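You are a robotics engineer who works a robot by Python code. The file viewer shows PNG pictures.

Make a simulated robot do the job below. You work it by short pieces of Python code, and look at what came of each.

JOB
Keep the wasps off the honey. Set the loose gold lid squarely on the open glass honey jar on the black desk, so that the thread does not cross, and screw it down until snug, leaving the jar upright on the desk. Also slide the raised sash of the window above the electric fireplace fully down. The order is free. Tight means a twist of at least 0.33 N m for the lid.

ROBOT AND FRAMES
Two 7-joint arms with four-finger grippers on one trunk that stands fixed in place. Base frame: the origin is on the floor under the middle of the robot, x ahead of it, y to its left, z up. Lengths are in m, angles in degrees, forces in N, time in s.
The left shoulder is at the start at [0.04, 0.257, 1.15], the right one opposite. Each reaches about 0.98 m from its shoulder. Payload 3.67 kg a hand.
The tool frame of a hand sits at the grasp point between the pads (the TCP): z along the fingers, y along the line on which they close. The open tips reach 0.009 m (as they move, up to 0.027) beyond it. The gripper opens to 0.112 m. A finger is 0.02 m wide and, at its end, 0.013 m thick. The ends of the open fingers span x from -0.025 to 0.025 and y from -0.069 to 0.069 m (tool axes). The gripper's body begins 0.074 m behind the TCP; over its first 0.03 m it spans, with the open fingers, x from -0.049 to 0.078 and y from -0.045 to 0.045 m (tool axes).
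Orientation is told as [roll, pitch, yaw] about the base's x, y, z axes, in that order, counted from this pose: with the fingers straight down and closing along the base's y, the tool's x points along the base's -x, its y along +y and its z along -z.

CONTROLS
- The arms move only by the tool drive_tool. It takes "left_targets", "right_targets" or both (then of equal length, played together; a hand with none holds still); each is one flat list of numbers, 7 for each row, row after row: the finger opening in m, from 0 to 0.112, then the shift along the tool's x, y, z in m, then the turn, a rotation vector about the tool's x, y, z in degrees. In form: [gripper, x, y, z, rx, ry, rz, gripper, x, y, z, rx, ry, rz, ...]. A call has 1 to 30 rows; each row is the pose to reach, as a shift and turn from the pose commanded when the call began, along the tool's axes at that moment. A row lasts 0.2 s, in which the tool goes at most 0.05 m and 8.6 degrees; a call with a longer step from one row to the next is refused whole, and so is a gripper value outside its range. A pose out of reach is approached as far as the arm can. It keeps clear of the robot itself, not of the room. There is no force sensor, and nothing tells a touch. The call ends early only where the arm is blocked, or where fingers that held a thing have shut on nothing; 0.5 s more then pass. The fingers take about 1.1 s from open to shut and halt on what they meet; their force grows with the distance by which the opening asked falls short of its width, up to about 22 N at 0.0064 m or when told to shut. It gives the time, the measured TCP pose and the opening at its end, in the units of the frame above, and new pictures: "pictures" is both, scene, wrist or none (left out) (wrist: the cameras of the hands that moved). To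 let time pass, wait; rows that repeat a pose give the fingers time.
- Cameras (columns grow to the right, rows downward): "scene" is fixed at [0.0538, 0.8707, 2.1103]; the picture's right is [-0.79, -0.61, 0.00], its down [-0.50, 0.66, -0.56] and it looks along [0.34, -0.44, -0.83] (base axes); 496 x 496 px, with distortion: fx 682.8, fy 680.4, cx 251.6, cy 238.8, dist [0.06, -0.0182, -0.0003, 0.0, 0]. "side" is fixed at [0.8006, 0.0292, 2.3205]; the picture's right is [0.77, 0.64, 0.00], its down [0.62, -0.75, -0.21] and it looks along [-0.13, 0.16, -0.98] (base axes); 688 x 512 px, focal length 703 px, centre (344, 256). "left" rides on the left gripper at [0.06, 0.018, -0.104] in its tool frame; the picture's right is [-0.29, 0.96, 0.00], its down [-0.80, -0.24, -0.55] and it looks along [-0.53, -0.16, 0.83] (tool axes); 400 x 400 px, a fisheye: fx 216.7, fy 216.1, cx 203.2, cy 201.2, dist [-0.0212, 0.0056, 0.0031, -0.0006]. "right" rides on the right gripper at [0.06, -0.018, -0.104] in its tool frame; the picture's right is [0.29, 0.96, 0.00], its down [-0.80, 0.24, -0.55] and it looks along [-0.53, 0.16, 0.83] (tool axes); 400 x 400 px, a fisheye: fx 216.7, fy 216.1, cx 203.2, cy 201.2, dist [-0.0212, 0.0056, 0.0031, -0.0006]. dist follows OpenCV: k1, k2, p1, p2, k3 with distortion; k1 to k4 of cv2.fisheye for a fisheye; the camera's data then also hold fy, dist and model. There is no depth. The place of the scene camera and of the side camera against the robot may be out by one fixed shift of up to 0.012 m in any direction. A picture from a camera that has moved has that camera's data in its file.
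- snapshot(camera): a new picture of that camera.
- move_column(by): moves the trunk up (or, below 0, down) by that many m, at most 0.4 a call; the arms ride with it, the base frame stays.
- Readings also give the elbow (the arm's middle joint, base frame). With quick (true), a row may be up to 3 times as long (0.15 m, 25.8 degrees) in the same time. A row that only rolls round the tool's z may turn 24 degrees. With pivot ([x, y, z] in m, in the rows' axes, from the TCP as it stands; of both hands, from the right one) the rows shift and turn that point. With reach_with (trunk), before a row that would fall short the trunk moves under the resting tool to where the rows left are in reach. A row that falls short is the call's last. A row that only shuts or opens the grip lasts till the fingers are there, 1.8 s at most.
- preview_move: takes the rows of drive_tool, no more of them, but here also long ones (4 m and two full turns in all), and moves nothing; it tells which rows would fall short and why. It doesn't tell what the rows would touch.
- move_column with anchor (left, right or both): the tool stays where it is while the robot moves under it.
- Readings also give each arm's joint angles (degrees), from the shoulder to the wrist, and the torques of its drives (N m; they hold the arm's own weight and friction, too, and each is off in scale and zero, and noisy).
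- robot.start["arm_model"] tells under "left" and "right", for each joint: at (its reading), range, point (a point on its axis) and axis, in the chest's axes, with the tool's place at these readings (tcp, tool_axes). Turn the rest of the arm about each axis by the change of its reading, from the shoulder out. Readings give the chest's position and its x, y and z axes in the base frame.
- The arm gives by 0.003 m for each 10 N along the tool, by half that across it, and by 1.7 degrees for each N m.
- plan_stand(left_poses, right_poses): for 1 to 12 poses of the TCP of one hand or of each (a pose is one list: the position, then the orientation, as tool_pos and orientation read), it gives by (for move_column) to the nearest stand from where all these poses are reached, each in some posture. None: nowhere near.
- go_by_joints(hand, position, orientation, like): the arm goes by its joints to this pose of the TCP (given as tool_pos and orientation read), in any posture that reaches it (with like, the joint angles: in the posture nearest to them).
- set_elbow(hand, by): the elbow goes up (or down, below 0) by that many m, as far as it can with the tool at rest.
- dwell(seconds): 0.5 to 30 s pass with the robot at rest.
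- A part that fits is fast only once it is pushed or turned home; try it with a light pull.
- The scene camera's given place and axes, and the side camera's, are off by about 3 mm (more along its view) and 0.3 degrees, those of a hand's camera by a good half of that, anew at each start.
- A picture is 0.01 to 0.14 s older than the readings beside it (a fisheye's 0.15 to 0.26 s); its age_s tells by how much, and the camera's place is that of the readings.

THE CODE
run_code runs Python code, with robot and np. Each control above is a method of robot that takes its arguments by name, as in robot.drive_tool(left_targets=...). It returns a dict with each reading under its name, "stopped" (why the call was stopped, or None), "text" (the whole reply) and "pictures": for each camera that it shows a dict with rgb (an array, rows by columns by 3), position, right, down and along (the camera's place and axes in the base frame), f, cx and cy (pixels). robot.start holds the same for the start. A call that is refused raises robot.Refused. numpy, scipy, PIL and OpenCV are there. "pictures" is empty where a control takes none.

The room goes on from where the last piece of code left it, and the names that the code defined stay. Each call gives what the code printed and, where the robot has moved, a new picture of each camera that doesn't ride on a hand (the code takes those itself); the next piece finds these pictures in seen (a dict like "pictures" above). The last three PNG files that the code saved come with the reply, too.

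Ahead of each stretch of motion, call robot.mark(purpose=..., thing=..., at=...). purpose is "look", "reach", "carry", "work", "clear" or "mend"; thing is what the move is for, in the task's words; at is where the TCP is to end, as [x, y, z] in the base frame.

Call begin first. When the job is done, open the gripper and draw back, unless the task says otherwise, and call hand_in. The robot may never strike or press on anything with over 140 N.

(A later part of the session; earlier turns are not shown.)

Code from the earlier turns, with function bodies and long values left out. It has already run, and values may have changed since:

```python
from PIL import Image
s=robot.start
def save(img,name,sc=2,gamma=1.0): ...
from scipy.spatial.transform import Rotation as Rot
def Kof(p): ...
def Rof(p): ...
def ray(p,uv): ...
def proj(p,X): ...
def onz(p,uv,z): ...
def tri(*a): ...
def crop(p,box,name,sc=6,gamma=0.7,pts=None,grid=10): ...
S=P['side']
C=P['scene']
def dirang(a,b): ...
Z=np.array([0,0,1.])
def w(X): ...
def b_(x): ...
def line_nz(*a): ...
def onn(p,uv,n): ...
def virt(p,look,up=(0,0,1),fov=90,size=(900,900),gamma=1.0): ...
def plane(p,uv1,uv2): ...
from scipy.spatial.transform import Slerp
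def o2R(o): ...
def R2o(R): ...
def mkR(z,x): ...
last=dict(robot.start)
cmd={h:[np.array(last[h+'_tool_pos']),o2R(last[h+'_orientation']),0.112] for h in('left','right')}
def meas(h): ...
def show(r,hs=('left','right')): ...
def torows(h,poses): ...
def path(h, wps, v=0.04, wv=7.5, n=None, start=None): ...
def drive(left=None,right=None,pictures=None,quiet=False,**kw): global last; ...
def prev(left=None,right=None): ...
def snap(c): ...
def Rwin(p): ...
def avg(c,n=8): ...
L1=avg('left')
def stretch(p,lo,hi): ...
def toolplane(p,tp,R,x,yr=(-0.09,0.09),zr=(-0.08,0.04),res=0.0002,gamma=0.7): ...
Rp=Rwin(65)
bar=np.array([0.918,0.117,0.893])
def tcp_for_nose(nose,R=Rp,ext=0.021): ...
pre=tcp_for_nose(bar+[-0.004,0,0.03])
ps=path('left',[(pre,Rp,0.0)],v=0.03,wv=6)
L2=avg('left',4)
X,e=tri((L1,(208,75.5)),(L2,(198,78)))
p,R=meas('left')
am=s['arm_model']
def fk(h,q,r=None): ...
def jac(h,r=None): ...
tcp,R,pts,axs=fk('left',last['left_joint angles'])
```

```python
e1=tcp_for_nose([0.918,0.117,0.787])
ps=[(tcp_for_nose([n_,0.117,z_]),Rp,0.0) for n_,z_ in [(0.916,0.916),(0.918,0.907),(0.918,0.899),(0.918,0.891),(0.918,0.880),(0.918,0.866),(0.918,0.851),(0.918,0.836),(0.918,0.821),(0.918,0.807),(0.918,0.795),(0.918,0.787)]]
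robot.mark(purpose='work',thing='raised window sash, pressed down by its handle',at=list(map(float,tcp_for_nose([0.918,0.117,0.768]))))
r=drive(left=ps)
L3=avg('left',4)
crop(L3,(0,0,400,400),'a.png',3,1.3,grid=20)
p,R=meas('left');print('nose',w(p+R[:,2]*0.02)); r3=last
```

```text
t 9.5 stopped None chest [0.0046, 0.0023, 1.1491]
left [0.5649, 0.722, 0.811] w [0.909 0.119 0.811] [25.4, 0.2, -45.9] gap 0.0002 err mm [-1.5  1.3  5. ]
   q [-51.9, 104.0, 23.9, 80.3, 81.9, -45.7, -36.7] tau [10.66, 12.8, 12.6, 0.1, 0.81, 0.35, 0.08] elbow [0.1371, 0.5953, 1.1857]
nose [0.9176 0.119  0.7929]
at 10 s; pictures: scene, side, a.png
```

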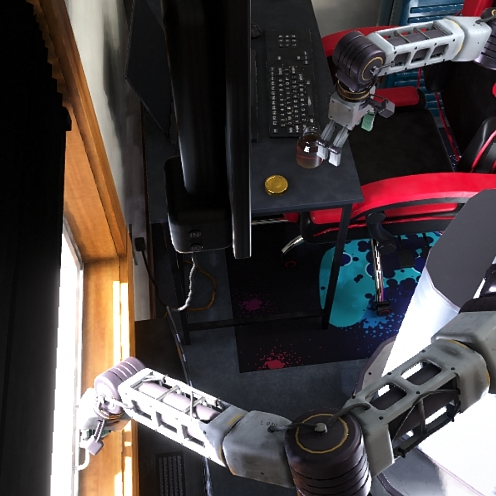

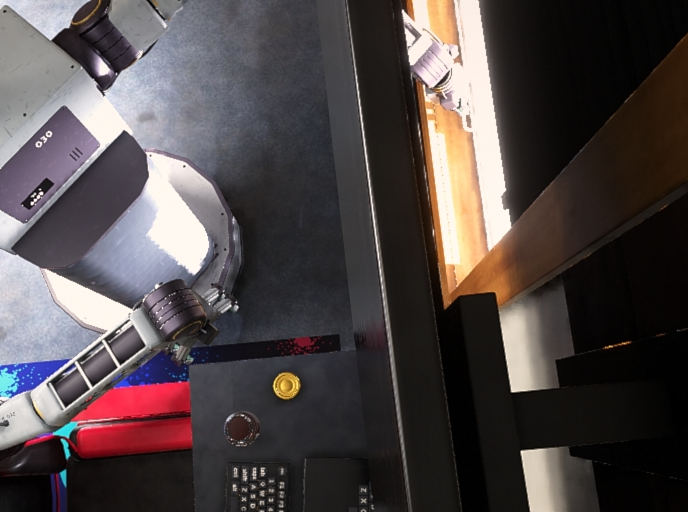

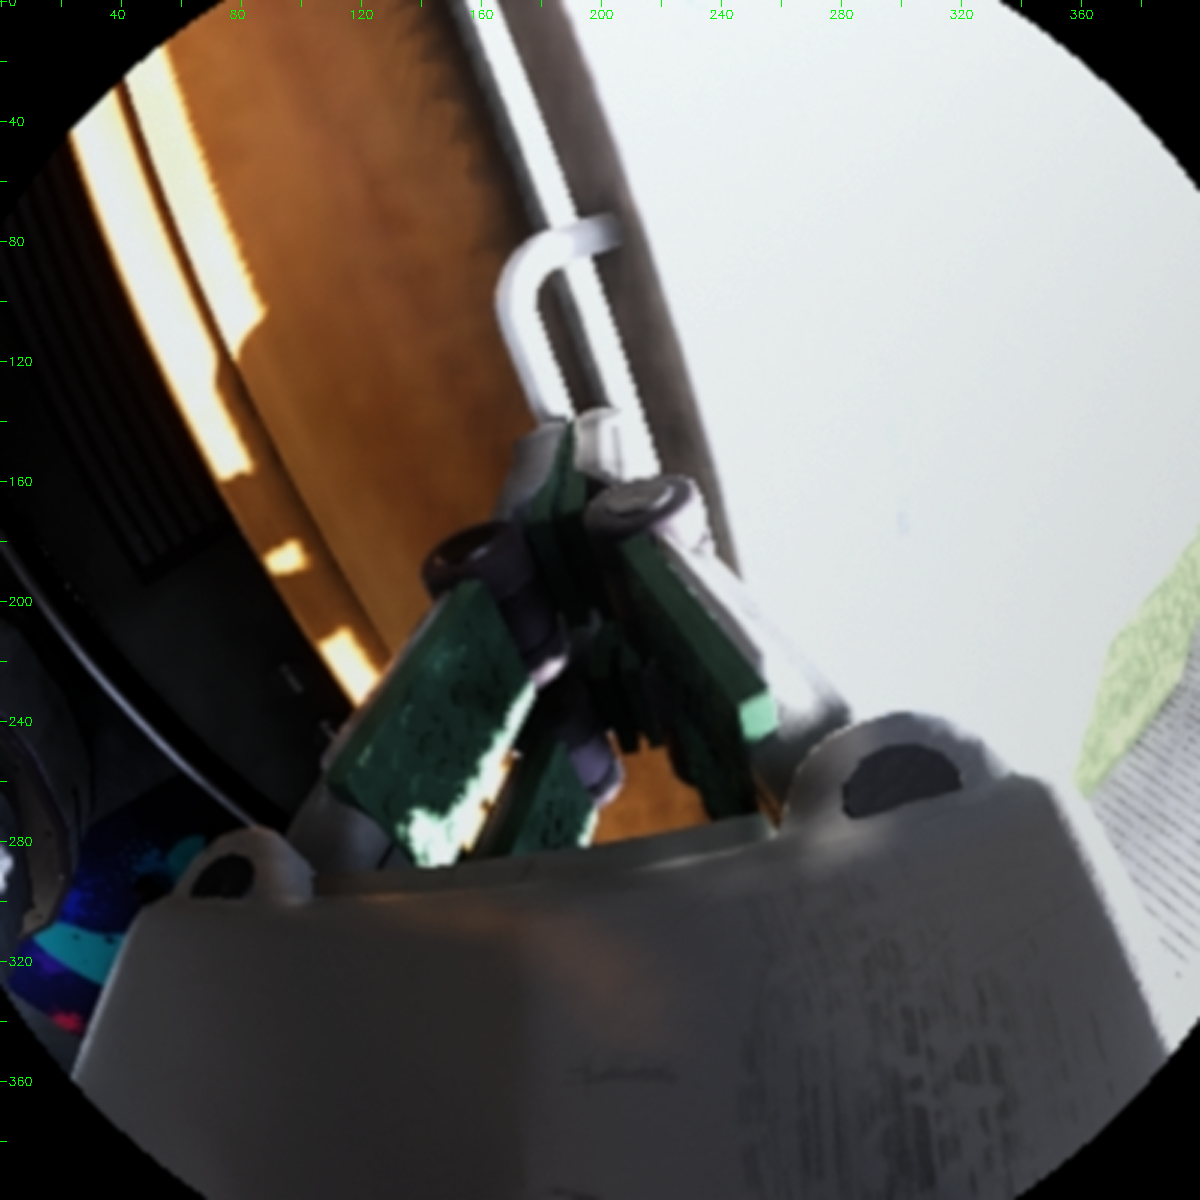

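```python
crop(L3,(130,0,250,160),'a.png',7,0.8)
for n in (0.936,0.94,0.944):
    print(n,'frame foot',onn(L3,(164,40),n),'frame top',onn(L3,(169.5,40),n),'rail bot',onn(L3,(180.5,40),n),'rail top',onn(L3,(202,40),n))
print(L3['rgb'][40,155:210].mean(1).round())
```

```text
0.936 frame foot [0.936  0.2156 0.7531] frame top [0.936 0.212 0.764] rail bot [0.936  0.206  0.7825] rail top [0.936  0.1979 0.8093]
0.94 frame foot [0.94   0.2183 0.7415] frame top [0.94   0.2144 0.7532] rail bot [0.94  0.208 0.773] rail top [0.94   0.1992 0.8017]
0.944 frame foot [0.944  0.2209 0.7299] frame top [0.944  0.2168 0.7424] rail bot [0.944  0.21   0.7635] rail top [0.944  0.2006 0.7941]
[ 68.  64.  59.  56.  52.  50.  48.  48.  49.  57.  71.  85.  94. 103.
 128. 184. 230. 243. 244. 244. 244. 244. 245. 244. 239. 210. 147. 104.
  96.  97.  97.  96.  96.  97.  99. 101. 103. 104. 105. 107. 108. 111.
 115. 119. 124. 131. 155. 192. 224. 239. 243. 243. 244. 244. 244.]
at 10 s; pictures: a.png
```

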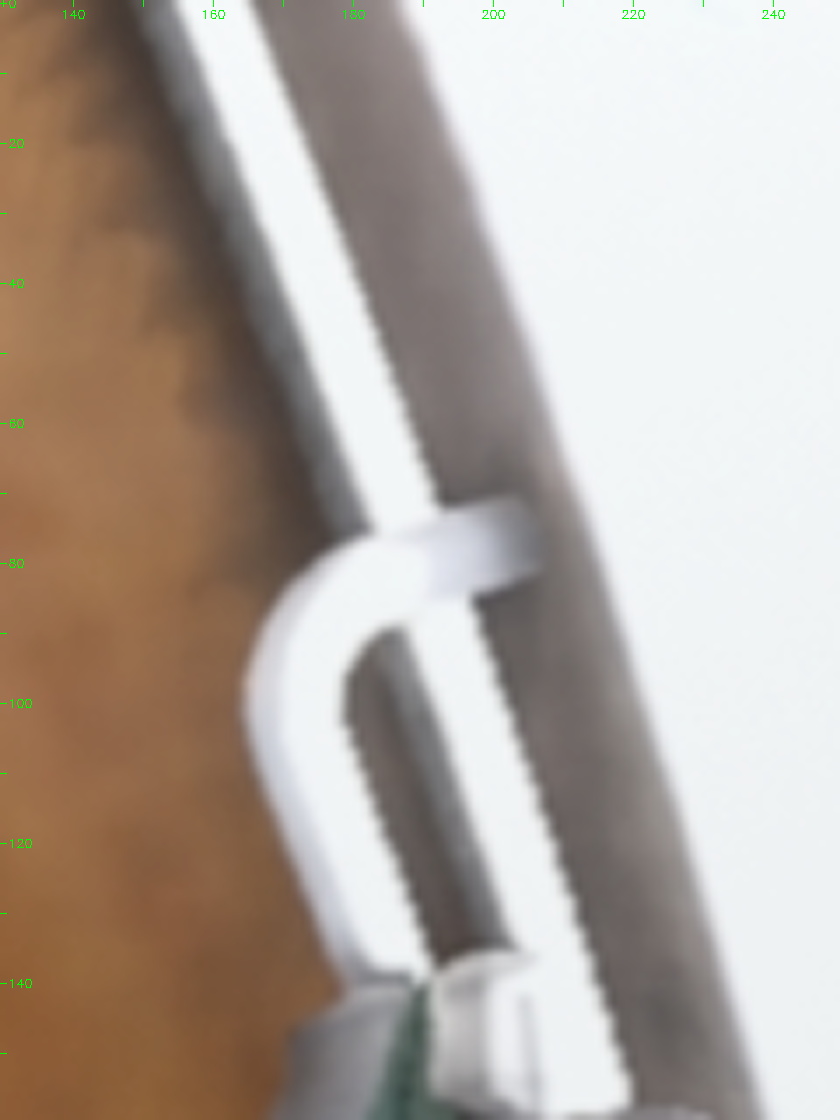

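```python
ps=[(tcp_for_nose([0.918,0.117,z_]),Rp,0.0) for z_ in (0.782,0.777,0.773,0.770,0.767)]
r=drive(left=ps)
L4=avg('left',4)
crop(L4,(100,0,280,180),'a.png',6,0.8)
p,R=meas('left');print('nose',w(p+R[:,2]*0.02)); r4=last
```

```text
t 10.7 stopped None chest [0.002, -0.0008, 1.1492]
left [0.5649, 0.7206, 0.7999] w [0.908  0.118  0.7999] [25.7, 0.3, -45.7] gap 0.0002 err mm [-1.5 -0.1 13.9]
   q [-52.4, 107.9, 18.9, 78.9, 85.3, -41.1, -35.4] tau [5.53, 10.18, 6.73, 4.12, 1.66, 1.11, 0.07] elbow [0.1516, 0.5885, 1.2006]
nose [0.9167 0.1181 0.7819]
at 11 s; pictures: scene, side, a.png
```

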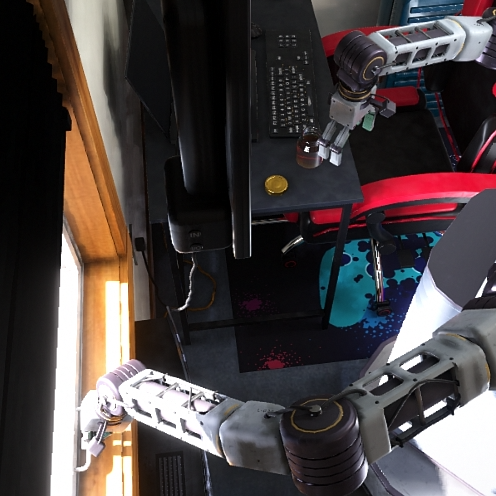

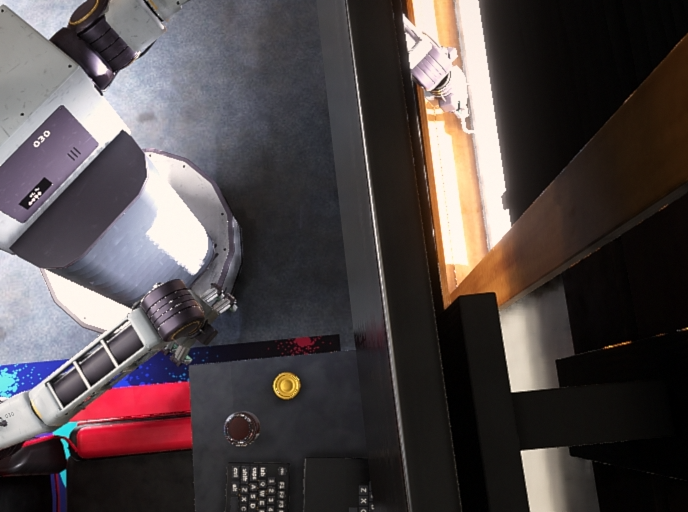

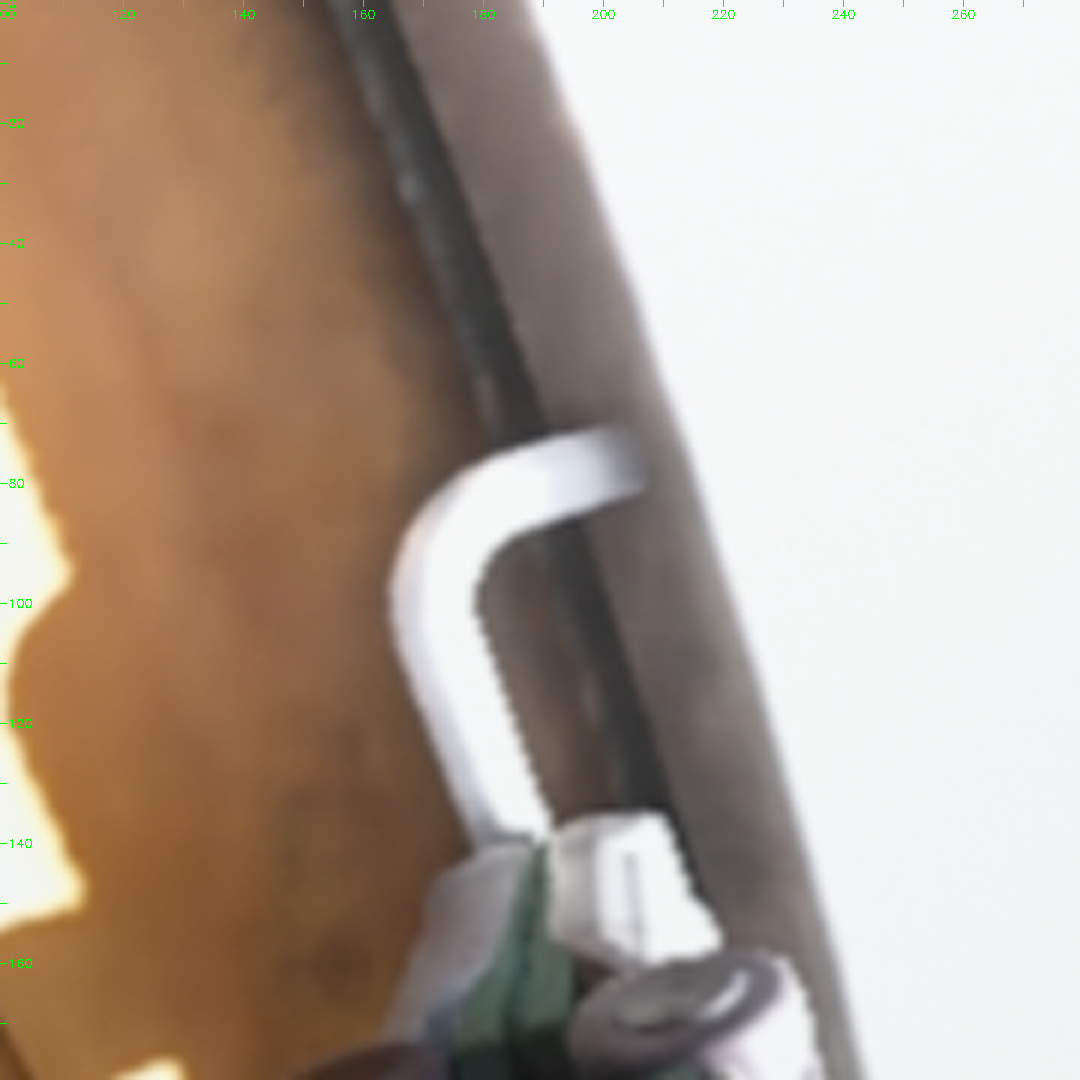

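```python
from scipy.optimize import least_squares
def ik(h,p,R,q0,wq=0.002):
    rg=np.array(am[h]['range'])
    def f(q):
        t,Rq,_,_=fk(h,q);return np.r_[(t-p)*10,Rot.from_matrix(R.T@Rq).as_rotvec()*3,wq*np.radians(q-np.array(q0))]
    o=least_squares(f,np.clip(q0,rg[:,0]+1,rg[:,1]-1),bounds=(rg[:,0],rg[:,1]));return o.x.round(1),round(float(np.linalg.norm(o.fun[:6])),4),fk(h,o.x)[2][3].round(3)
def Rside(az,p): az,p=np.radians([az,p]);return mkR([np.cos(az)*np.cos(p),np.sin(az)*np.cos(p),-np.sin(p)],Z)
jar=np.array([0.652,-0.142,0.785])
rng=np.random.default_rng(0)
for az in (-45,-60):
  print(az)
  for i in range(8):
    q0=np.r_[rng.uniform(0,60),rng.uniform(10,60),rng.uniform(0,60),60,rng.uniform(-150,150),rng.uniform(-60,60),rng.uniform(-150,150)]
    print(ik('left',jar,Rside(az,10),q0))
C2=avg('scene',6);S2=avg('side',6);R2=avg('right',6)
crop(C2,(255,115,335,205),'a.png',10)
crop(S2,(215,360,310,455),'b.png',10)
crop(R2,(90,140,210,220),'c.png',10)
```

```text
-45
(array([  27.1,   10.7,  -51.9,   80.8, -164. ,   10.7,   11.8]), 0.0, array([0.215, 0.295, 0.849]))
(array([  26.4,   10.2,  -50.9,   80.8,   18.7,  -10.9, -172. ]), 0.0, array([0.212, 0.292, 0.847]))
(array([  16.6,   -0.4,  -34.7,   80.8, -135.1,   18.2,  -36.1]), 0.0, array([0.164, 0.234, 0.822]))
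(array([  25.1,    9.1,  -48.9,   80.8, -156.1,   11.5,    0.7]), 0.0, array([0.206, 0.286, 0.842]))
(array([  7.2, -23. , -10.1,  80.8,  47.2, -34.4, 109.7]), 0.0, array([0.11 , 0.112, 0.836]))
(array([  33.5,   14.9,  -61.4,   80.8,  -11.7,  -10.4, -131.2]), 0.0, array([0.242, 0.318, 0.871]))
(array([  10.9,  -10.8,  -22.6,   80.8, -131.1,   25.9,  -55.2]), 0.0, array([0.132, 0.177, 0.82 ]))
(array([  7.2, -23. , -10.1,  80.8,  47.2, -34.4, 109.7]), 0.0, array([0.11 , 0.112, 0.836]))
-60
(array([  15.3,  -15. ,  -11.9,   74.6, -117.8,   46.6,  -76. ]), 0.0, array([0.158, 0.157, 0.833]))
(array([  54. ,   20.8,  -85.7,   74.6,   36.1,    7.3, -157.4]), 0.0, array([0.314, 0.349, 0.954]))
(array([ 14.2, -23. ,  -2.7,  74.6,  55.1, -52.6,  99.2]), 0.0, array([0.149, 0.116, 0.846]))
(array([  51.4,   20.5,  -81.7,   74.6, -164. ,   -6.3,   39.6]), 0.0, array([0.306, 0.348, 0.943]))
(array([  73.3,   17.6, -114.4,   74.8,   89.9,   22.2,  172. ]), 0.0097, array([0.363, 0.333, 1.04 ]))
(array([ 14.2, -23. ,  -2.7,  74.6,  55.1, -52.6,  99.2]), 0.0, array([0.149, 0.116, 0.846]))
(array([ 18.7,  -4.8, -24.2,  74.6,  72. , -37.8, 109.6]), 0.0, array([0.178, 0.212, 0.83 ]))
(array([  73.3,   17.5, -114.5,   74.8,   90. ,   22.3,  172. ]), 0.0097, array([0.363, 0.333, 1.04 ]))
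at 11 s; pictures: a.png, b.png, c.png
```

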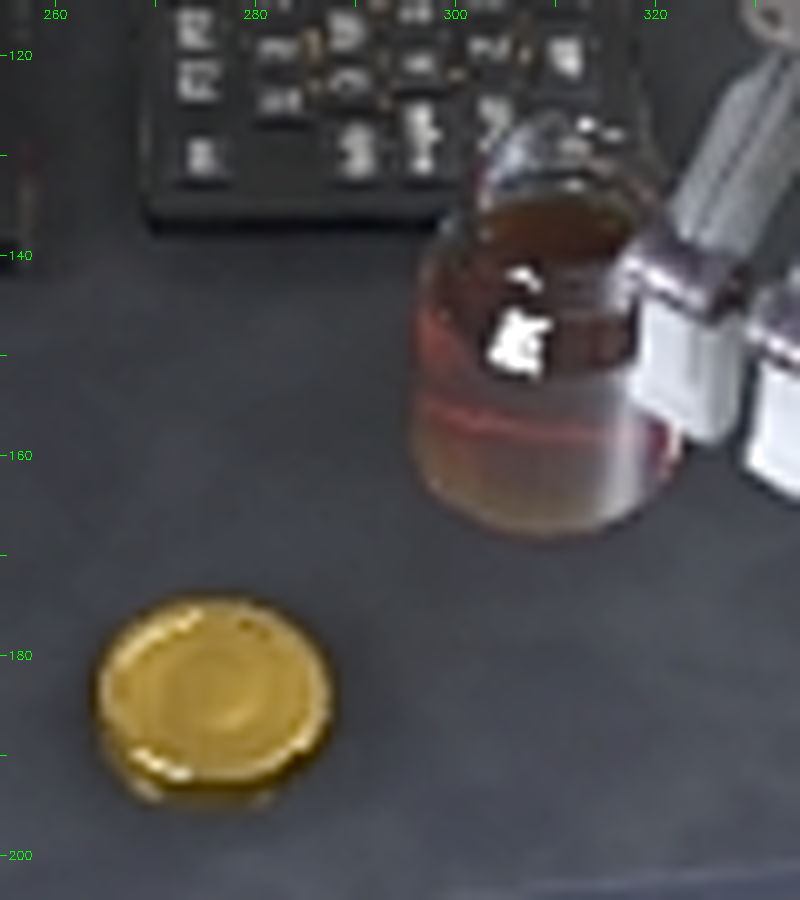

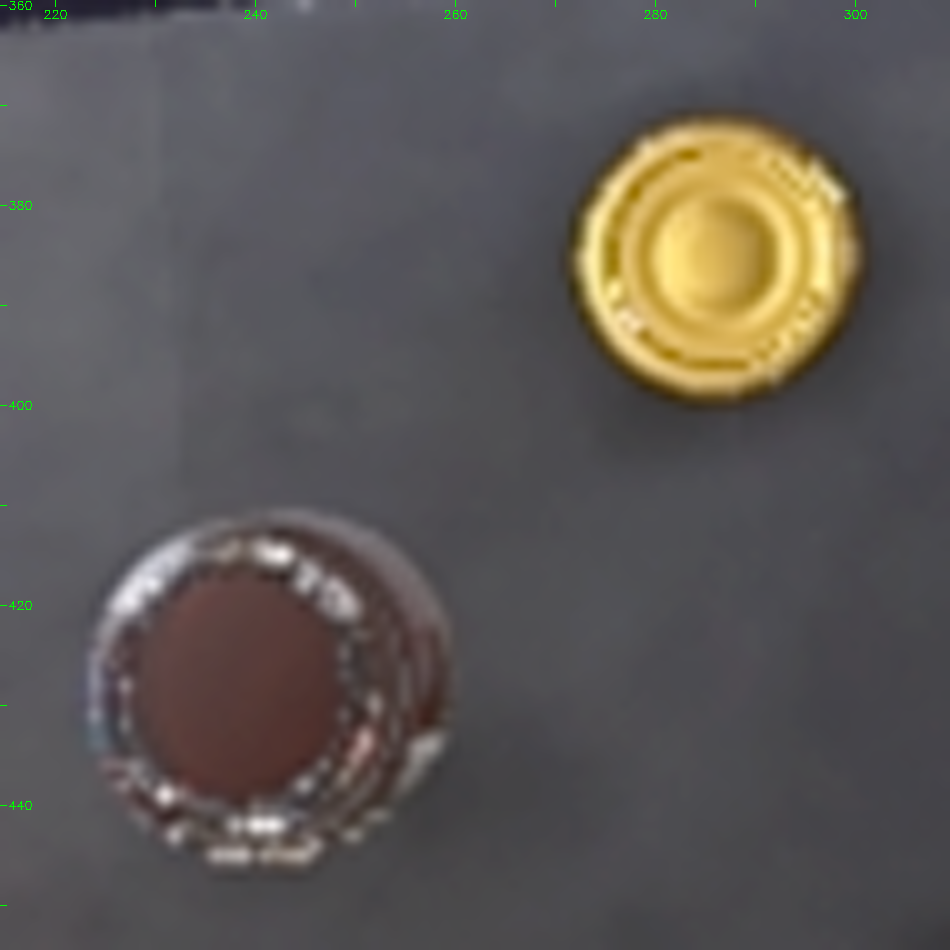

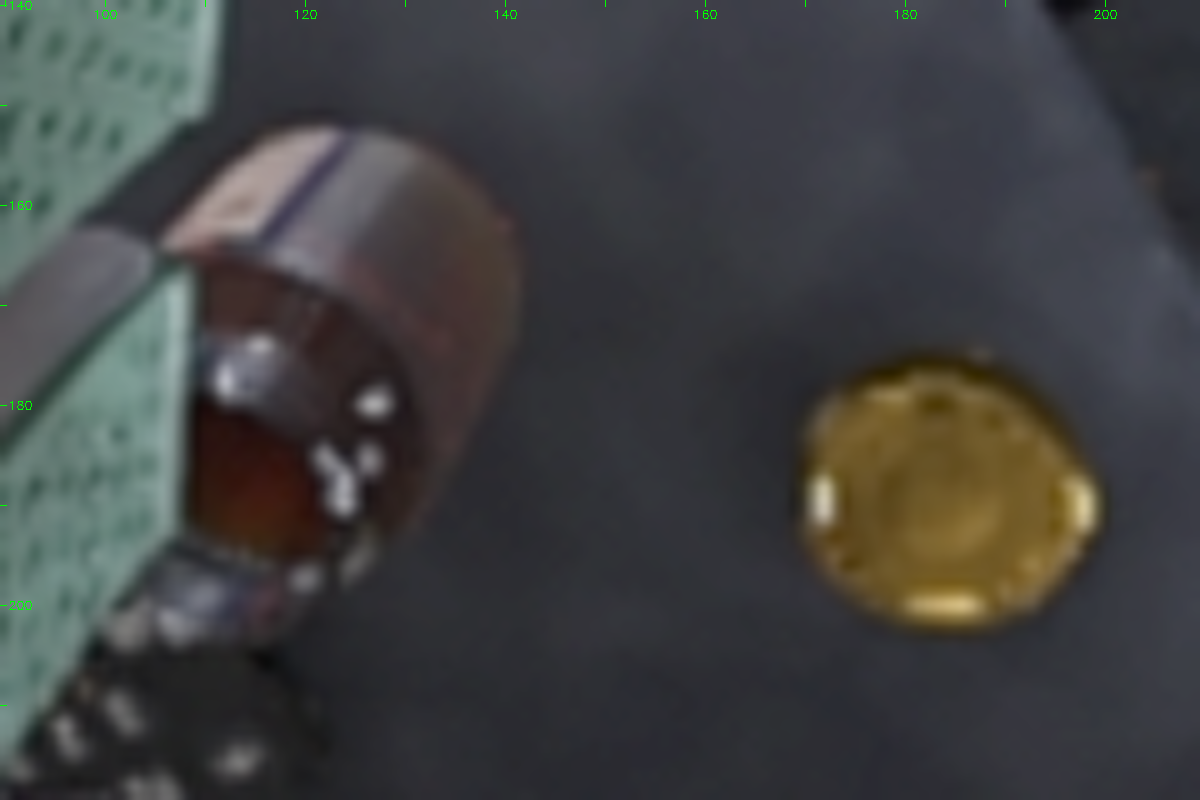

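```python
lidX,e=tri((C2,(275.8,183.4)),(S2,(286.1,385.3)),(R2,(184.3,189.4)));print('lid',lidX,e)
print(tri((C2,(275.8,183.4)),(S2,(286.1,385.3))))
print('corner',tri((C2,(363,198)),(S2,(189,364.5))))
print('jar base',tri((C2,(309.3,157.3)),(S2,(243.3,426.5))))
print('jar top',tri((C2,(312,134.5)),(S2,(237.7,428))))
Rj=Rside(-48,10)
def rinterp(Ra,Rb,f): return Slerp([0,1],Rot.from_matrix([Ra,Rb]))(f).as_matrix()
prej=np.array([0.652,-0.142,0.785])-Rj[:,2]*0.17
print(w(prej))
wps=[(b_([0.895,0.117,0.835]),Rp,0.0),(b_([0.78,0.115,0.875]),rinterp(Rp,Rj,0.12),0.02),(b_([0.62,0.05,0.88]),rinterp(Rp,Rj,0.38),0.06),(b_([0.47,-0.17,0.86]),rinterp(Rp,Rj,0.74),0.1),(prej,Rj,0.105)]
psL=path('left',wps,v=0.04,wv=7.2);print(len(psL))
def steps(h,ps):
    a=[tuple(cmd[h])]+ps
    return max(np.linalg.norm(y[0]-x[0]) for x,y in zip(a,a[1:])),max(np.degrees(Rot.from_matrix(x[1].T@y[1]).magnitude()) for x,y in zip(a,a[1:]))
print(steps('left',psL))
r=prev(left=psL[:30])
q=np.array(last['left_joint angles'])
for p,R,g in psL[::2]+[psL[-1]]:
    q,e,el=ik('left',p,R,q,0.02);print(w(p),'wr',w(p-0.222*R[:,2]),q,e,el)
```

```text
lid [ 0.6672 -0.0205  0.7593] [array([-1.4,  1.7]), array([-3.7,  1.5]), array([0.9, 2.4])]
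(array([ 0.6677, -0.0164,  0.7691]), [array([-2.4,  0.2]), array([-2.7, -0. ])])
corner (array([ 0.4726, -0.1182,  0.7579]), [array([-2.3,  0.3]), array([-2.7, -0.1])])
jar base (array([ 0.6526, -0.1416,  0.7644]), [array([-2.4,  0.3]), array([-2.9, -0. ])])
jar top (array([ 0.6531, -0.1424,  0.8491]), [array([-2.8,  0.4]), array([-3.4, -0. ])])
[ 0.3728 -0.391   0.8145]
27
(np.float64(0.04456244941943104), np.float64(7.01463031645219))
left hand would fall short: row 11, 12, 13, 14, 15, 16, 17, 18, 19, 20, 21 (row 11: joint 4 at its end (1 is at the shoulder); short by 0.016 m and 4.0 degrees; another posture of the arm reaches the last pose; with reach_with the robot looks for a place from which the rows are in reach)
[0.9067 0.117  0.8039] wr [0.8129 0.117  1.0051] [-54.  108.8  19.9  77.5  88.  -41.3 -37. ] 0.0 [0.155 0.583 1.2  ]
[0.8706 0.1179 0.8519] wr [0.7644 0.1224 1.0468] [-43.5  90.9  28.7  91.7  66.7 -56.4 -38. ] 0.0003 [0.072 0.605 1.147]
[0.7875 0.1165 0.8744] wr [0.6568 0.1346 1.0528] [-49.6  69.7  44.1 114.3  47.  -64.7 -44.2] 0.0002 [-0.025  0.592  1.068]
[0.7282 0.1028 0.8775] wr [0.5766 0.1406 1.0352] [-55.8  59.1  46.8 127.9  34.7 -60.  -49.6] 0.0001 [-0.083  0.568  1.043]
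[0.674  0.0855 0.8793] wr [0.5088 0.1473 1.0141] [-61.9  50.8  45.8 137.8  22.4 -51.5 -54.7] 0.0001 [-0.132  0.541  1.035]
[0.6277 0.0572 0.88  ] wr [0.4572 0.1457 0.9913] [-65.3  45.4  40.7 143.6   8.3 -42.4 -58.5] 0.0001 [-0.163  0.519  1.031]
[0.5894 0.0153 0.879 ] wr [0.4223 0.1314 0.9678] [-63.   43.7  31.  144.   -7.1 -33.4 -61.3] 0.1067 [-0.166  0.509  1.016]
[ 0.5539 -0.0333  0.8754] wr [0.3986 0.1098 0.9439] [-58.2  42.4  20.4 144.  -20.6 -27.4 -65.9] 0.0869 [-0.161  0.5    0.992]
[ 0.5197 -0.0869  0.87  ] wr [0.3839 0.081  0.9215] [-52.   43.9  10.1 143.4 -30.1 -24.1 -71.5] 0.0001 [-0.139  0.502  0.972]
[ 0.4856 -0.1439  0.8632] wr [0.376  0.0452 0.9023] [-41.6  46.5  -2.  139.9 -36.3 -20.6 -77.9] 0.0001 [-0.1    0.509  0.948]
[ 0.4512 -0.2038  0.8551] wr [0.3723 0.0013 0.8869] [-27.2  49.3 -16.4 135.2 -37.6 -18.5 -86.1] 0.0001 [-0.043  0.515  0.927]
[ 0.4197 -0.2712  0.8421] wr [ 0.3742 -0.056   0.8722] [ -7.6  49.9 -34.1 128.1 -33.8 -16.7 -96.8] 0.0002 [0.032 0.512 0.91 ]
[ 0.3902 -0.3448  0.8255] wr [ 0.3793 -0.1257  0.8593] [  14.2   47.   -53.1  118.5  -27.5  -14.4 -107.1] 0.0002 [0.12  0.494 0.906]
[ 0.3728 -0.391   0.8145] wr [ 0.3823 -0.1726  0.8531] [  26.9   43.4  -64.   111.5  -23.7  -12.5 -111.8] 0.0001 [0.175 0.475 0.912]
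[ 0.3728 -0.391   0.8145] wr [ 0.3823 -0.1726  0.8531] [  26.9   43.4  -64.   111.5  -23.7  -12.5 -111.8] 0.0 [0.175 0.475 0.912]
at 11 s; pictures: scene, side
```

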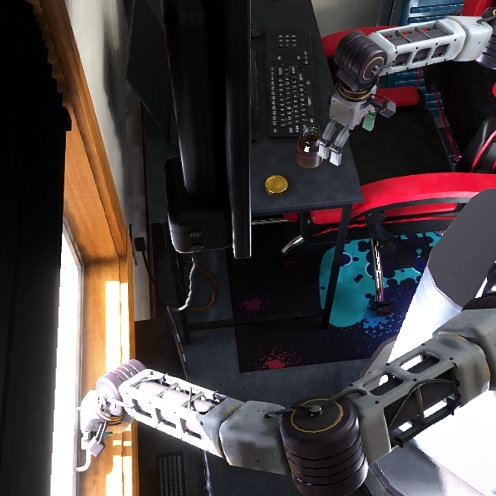

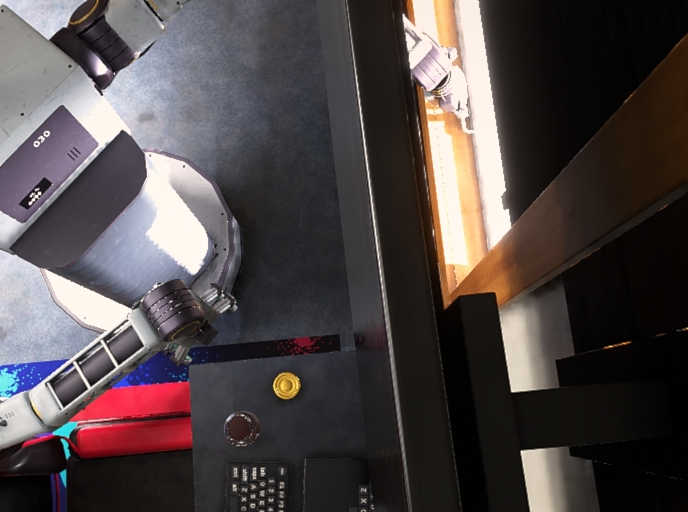

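```python
def swingroll(Ra,Rb,sign=1):
    za,zb=Ra[:,2],Rb[:,2];ax=np.cross(za,zb);an=np.arctan2(np.linalg.norm(ax),za@zb);ax/=np.linalg.norm(ax)
    rem=(Rot.from_rotvec(ax*an).as_matrix()@Ra).T@Rb;ro=np.arctan2(rem[1,0],rem[0,0])
    if ro*sign<0: ro+=sign*2*np.pi
    print(np.degrees([an,ro]))
    return lambda f,g=None: Rot.from_rotvec(ax*an*f).as_matrix()@Ra@Rot.from_rotvec([0,0,ro*(f if g is None else g)]).as_matrix()
sr=swingroll(Rp,Rj)
prej=np.array([0.652,-0.142,0.795])-Rj[:,2]*0.23
print(w(prej))
wps=[(b_([0.895,0.117,0.835]),Rp,0.0),(b_([0.79,0.105,0.865]),sr(0.1),0.02),(b_([0.61,0.0,0.855]),sr(0.4),0.06),(b_([0.48,-0.17,0.845]),sr(0.7),0.1),(prej,Rj,0.105)]
psL=path('left',wps,v=0.04,wv=7.4);print(len(psL),steps('left',psL))
q=np.array(last['left_joint angles'])
for p,R,g in psL[::3]+[psL[-1]]:
    q,e,el=ik('left',p,R,q,0.02);print(w(p),'wr',w(p-0.222*R[:,2]),q,e,el)
def Rd(yaw): return o2R([0,0,yaw])
q=np.array(last['right_joint angles'])
for p in ([0.6,-0.02,0.93],[0.667,-0.02,0.85],[0.667,-0.02,0.775],[0.652,-0.142,0.9],[0.652,-0.142,0.86]):
    q,e,el=ik('right',np.array(p),Rd(18),q,0.02);print(p,q,e,el)
prel=np.array([0.667,-0.02,0.845])
psR=path('right',[(prel,Rd(18),0.088)],n=12)
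psR=[tuple(cmd['right'])]*(len(psL)-12)+psR
r=prev(left=psL,right=psR)
```

```text
[ 81.997  161.2754]
[ 0.3754 -0.332   0.8349]
28 (np.float64(0.04578142939647492), np.float64(7.256494617625235))
[0.9068 0.1173 0.8044] wr [0.813  0.1173 1.0056] [-53.9 108.7  19.9  77.5  88.  -41.3 -37. ] 0.0 [0.154 0.583 1.2  ]
[0.8243 0.1127 0.8612] wr [0.7323 0.1342 1.0621] [-15.2 119.1 -21.6  99.5  95.1 -31.2 -42.2] 0.0004 [0.108 0.567 1.298]
[0.7324 0.0805 0.8636] wr [0.6403 0.1385 1.0571] [ -4.5 126.2 -34.9 117.6  82.7 -17.  -43.6] 0.0002 [0.078 0.548 1.342]
[0.6591 0.0405 0.8588] wr [0.5761 0.1353 1.0416] [  7.2 122.6 -44.1 128.3  61.4 -13.4 -46.1] 0.0004 [0.038 0.562 1.323]
[ 0.5972 -0.0136  0.8541] wr [0.5303 0.113  1.0238] [ 13.6 116.4 -48.7 134.6  44.7 -12.8 -52.3] 0.0002 [0.026 0.58  1.287]
[ 0.5425 -0.0816  0.8501] wr [0.483  0.0751 0.9956] [ 21.8 104.5 -56.2 138.6  18.3 -17.7 -52.4] 0.0004 [0.031 0.601 1.216]
[ 0.4922 -0.1527  0.846 ] wr [0.4537 0.0283 0.9686] [ 21.2  91.3 -55.9 137.7   9.4 -19.4 -68.9] 0.0001 [0.061 0.606 1.14 ]
[ 0.4458 -0.2193  0.842 ] wr [ 0.4186 -0.0191  0.934 ] [ 20.9  76.8 -58.1 134.8  -7.1 -21.5 -80.8] 0.0001 [0.091 0.59  1.058]
[ 0.4037 -0.2848  0.8379] wr [ 0.3935 -0.0711  0.8972] [ 22.1  63.  -61.3 128.1 -22.7 -18.8 -92.7] 0.0001 [0.121 0.555 0.986]
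[ 0.3754 -0.332   0.8349] wr [ 0.3849 -0.1136  0.8735] [  24.    54.   -63.2  121.3  -32.8  -13.2 -100.4] 0.0001 [0.145 0.522 0.947]
[ 0.3754 -0.332   0.8349] wr [ 0.3849 -0.1136  0.8735] [  24.    54.   -63.2  121.3  -32.8  -13.2 -100.4] 0.0 [0.145 0.522 0.947]
[0.6, -0.02, 0.93] [  80.2   19.8  -76.9   81.7 -100.6   98.3 -137.8] 0.0002 [ 0.375 -0.348  1.1  ]
[0.667, -0.02, 0.85] [  77.1   12.   -80.3   61.9 -104.3   90.3 -149.1] 0.0001 [ 0.381 -0.3    1.078]
[0.667, -0.02, 0.775] [  72.2   10.1  -82.8   57.3 -106.8   84.1 -151. ] 0.0 [ 0.374 -0.289  1.047]
[0.652, -0.142, 0.9] [  78.7   30.1  -77.3   77.7 -101.1   94.8 -151.9] 0.0001 [ 0.353 -0.407  1.094]
[0.652, -0.142, 0.86] [  75.9   29.8  -78.7   76.9 -102.8   91.4 -152.3] 0.0 [ 0.35  -0.406  1.079]
every row is in reach
at 11 s; pictures: scene, side
```

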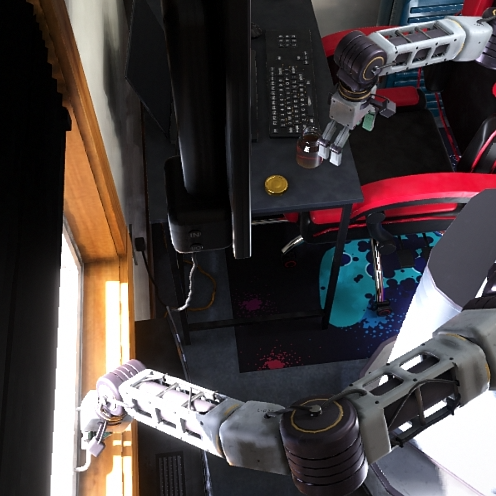

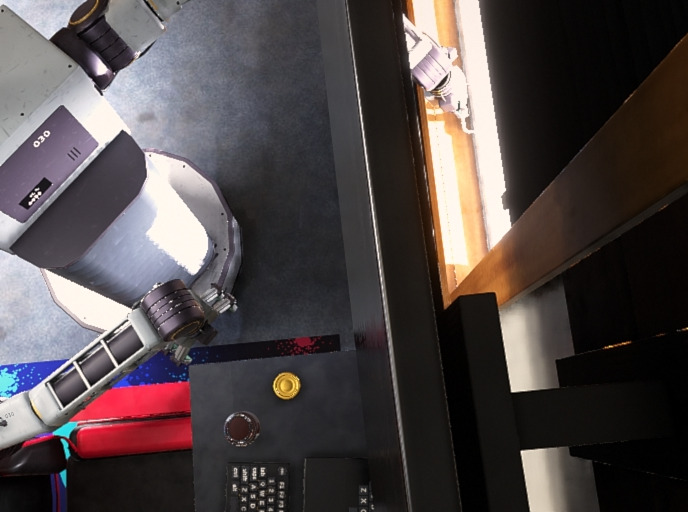

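```python
ps=path('left',wps[:2],v=0.035,wv=7)
robot.mark(purpose='clear',thing='handle of the shut window sash',at=list(map(float,wps[1][0])))
r=drive(left=ps)
L5=avg('left',4)
crop(L5,(0,0,400,400),'a.png',3,0.8,grid=20)
```

```text
t 12.6 stopped None chest [0.0045, 0.0024, 1.1488]
left [0.4884, 0.6286, 0.8673] w [0.7889 0.106  0.8673] [25.5, -0.7, -63.5] gap 0.0203 err mm [-1.5 -0.   2.3]
   q [-35.5, 68.7, 36.7, 108.8, 59.9, -72.7, -56.4] tau [8.67, 16.82, 18.93, 5.27, -0.17, 0.67, 0.04] elbow [-0.0027, 0.5917, 1.0457]
at 13 s; pictures: scene, side, a.png
```

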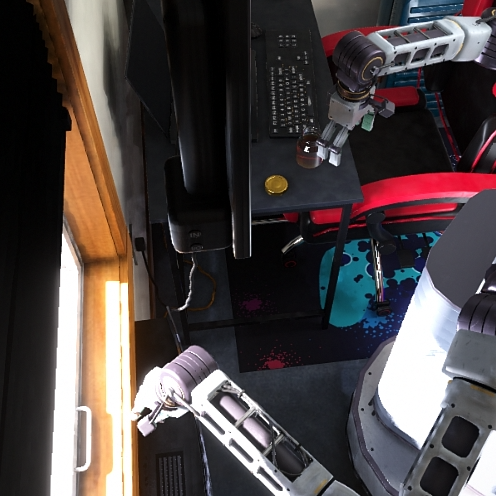

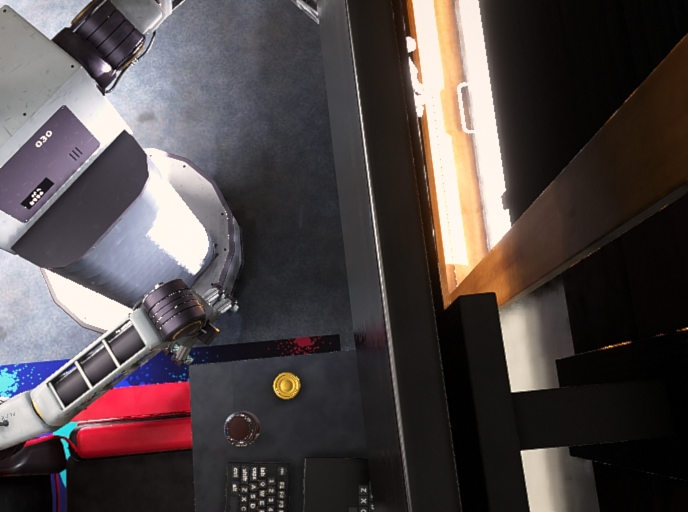

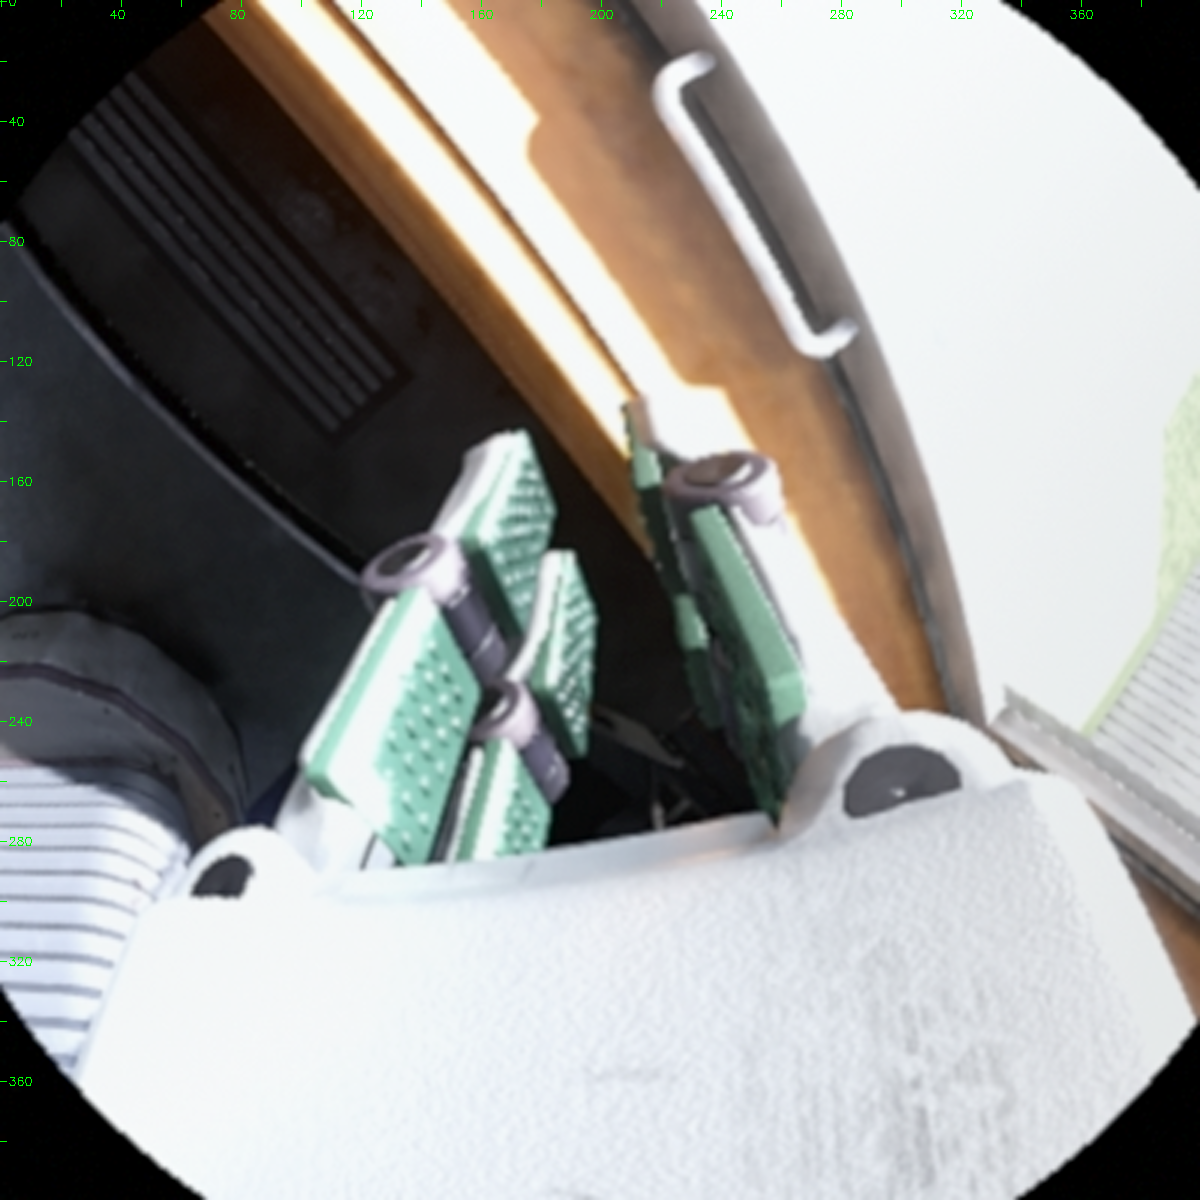

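```python
crop(L5,(250,90,330,190),'a.png',10,0.8)
print(L5['rgb'][150,280:310].round())
for u in (286,288,290,292,294,302): print(u,onn(L5,(u,150),0.936)[2].round(4),onn(L5,(u,150),0.9408)[2].round(4))
print('post',onn(L5,(283,108.5),0.9405),onn(L4,(204,76),0.9405))
psL=path('left',wps[2:],v=0.04,wv=7.4);print(len(psL),steps('left',psL))
YAW=24
psR=path('right',[(prel,Rd(YAW),0.088)],n=13)
psR=[tuple(cmd['right'])]*(len(psL)-13)+psR
r=prev(left=psL,right=psR)
```

```text
[[120  87  67]
 [110  80  63]
 [101  74  60]
 [ 93  70  58]
 [ 88  67  56]
 [ 80  63  54]
 [ 74  61  54]
 [ 69  60  56]
 [ 65  60  59]
 [ 60  57  58]
 [ 55  54  54]
 [ 58  54  53]
 [ 78  72  70]
 [104  94  91]
 [110 100  96]
 [110  98  94]
 [112 100  95]
 [114 102  97]
 [114 102  98]
 [115 104 100]
 [118 107 103]
 [123 112 108]
 [130 119 115]
 [136 124 122]
 [142 132 131]
 [166 160 160]
 [204 202 203]
 [230 231 233]
 [237 240 242]
 [237 240 242]]
286 0.7424 0.7355
288 0.7474 0.7407
290 0.7523 0.7457
292 0.7571 0.7506
294 0.7618 0.7554
302 0.7794 0.7736
post [0.9405 0.0535 0.7689] [0.9405 0.1785 0.7787]
24 (np.float64(0.029363377575689915), np.float64(7.224071033331942))
every row is in reach
at 13 s; pictures: scene, side, a.png
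```

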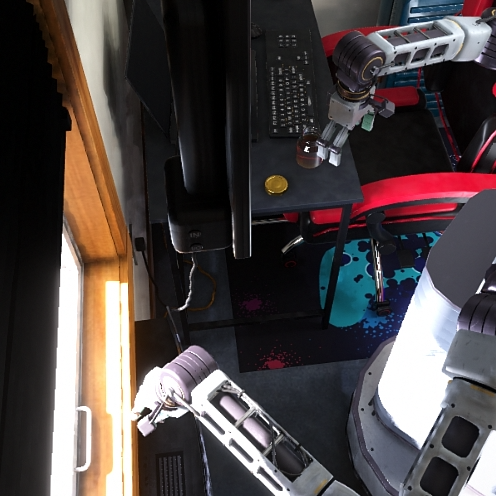

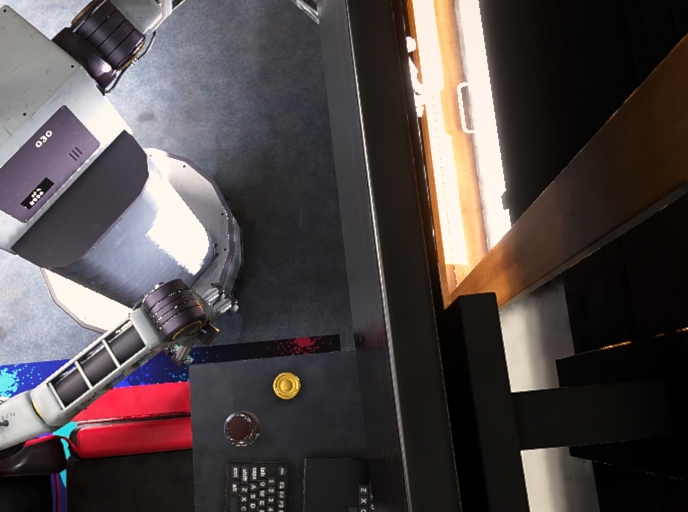

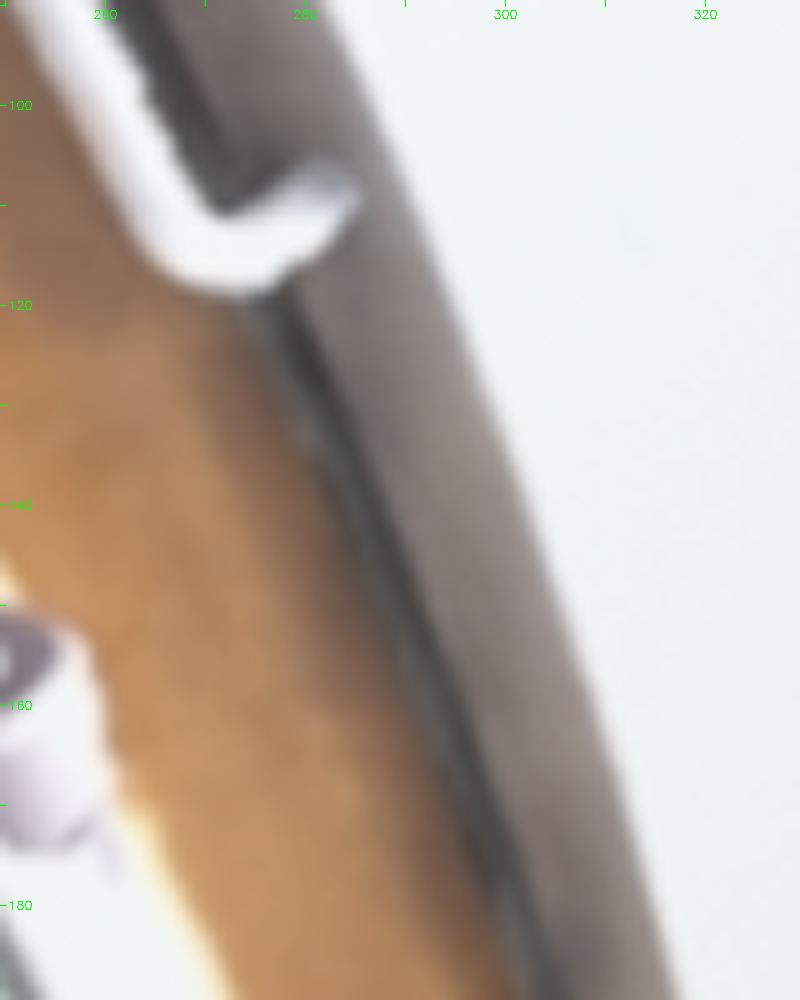

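```python
robot.mark(purpose='reach',thing='loose gold lid (right hand), while the left hand heads for the honey jar',at=list(map(float,prel)))
r=drive(left=psL,right=psR)
L6=avg('left',6);R6=avg('right',6);r6=last
crop(L6,(0,0,400,400),'a.png',3,0.7,grid=20)
crop(R6,(0,0,400,400),'b.png',3,0.7,grid=20)
```

```text
t 18.6 stopped None chest [0.0046, 0.0013, 1.149]
left [0.4979, 0.0265, 0.8362] w [ 0.3737 -0.3301  0.8362] [-0.8, 80.1, 131.1] gap 0.1031 err mm [-2.5  0.2  1.3]
   q [8.0, 47.4, -46.1, 123.0, 6.0, -11.7, -148.6] tau [10.31, 5.3, 11.8, 14.0, -0.09, 1.51, -0.01] elbow [0.0971, 0.5021, 0.8986]
right [0.6653, -0.0195, 0.8449] w [ 0.4609 -0.4802  0.8449] [0.4, -0.1, 23.8] gap 0.0892 err mm [-1.7  0.5 -0.1]
   q [79.1, 14.0, -84.0, 65.0, -100.9, 88.1, -153.2] tau [28.23, -0.39, 11.97, 1.17, 0.09, 0.09, 0.1] elbow [0.3834, -0.3111, 1.086]
at 19 s; pictures: scene, side, a.png, b.png
```

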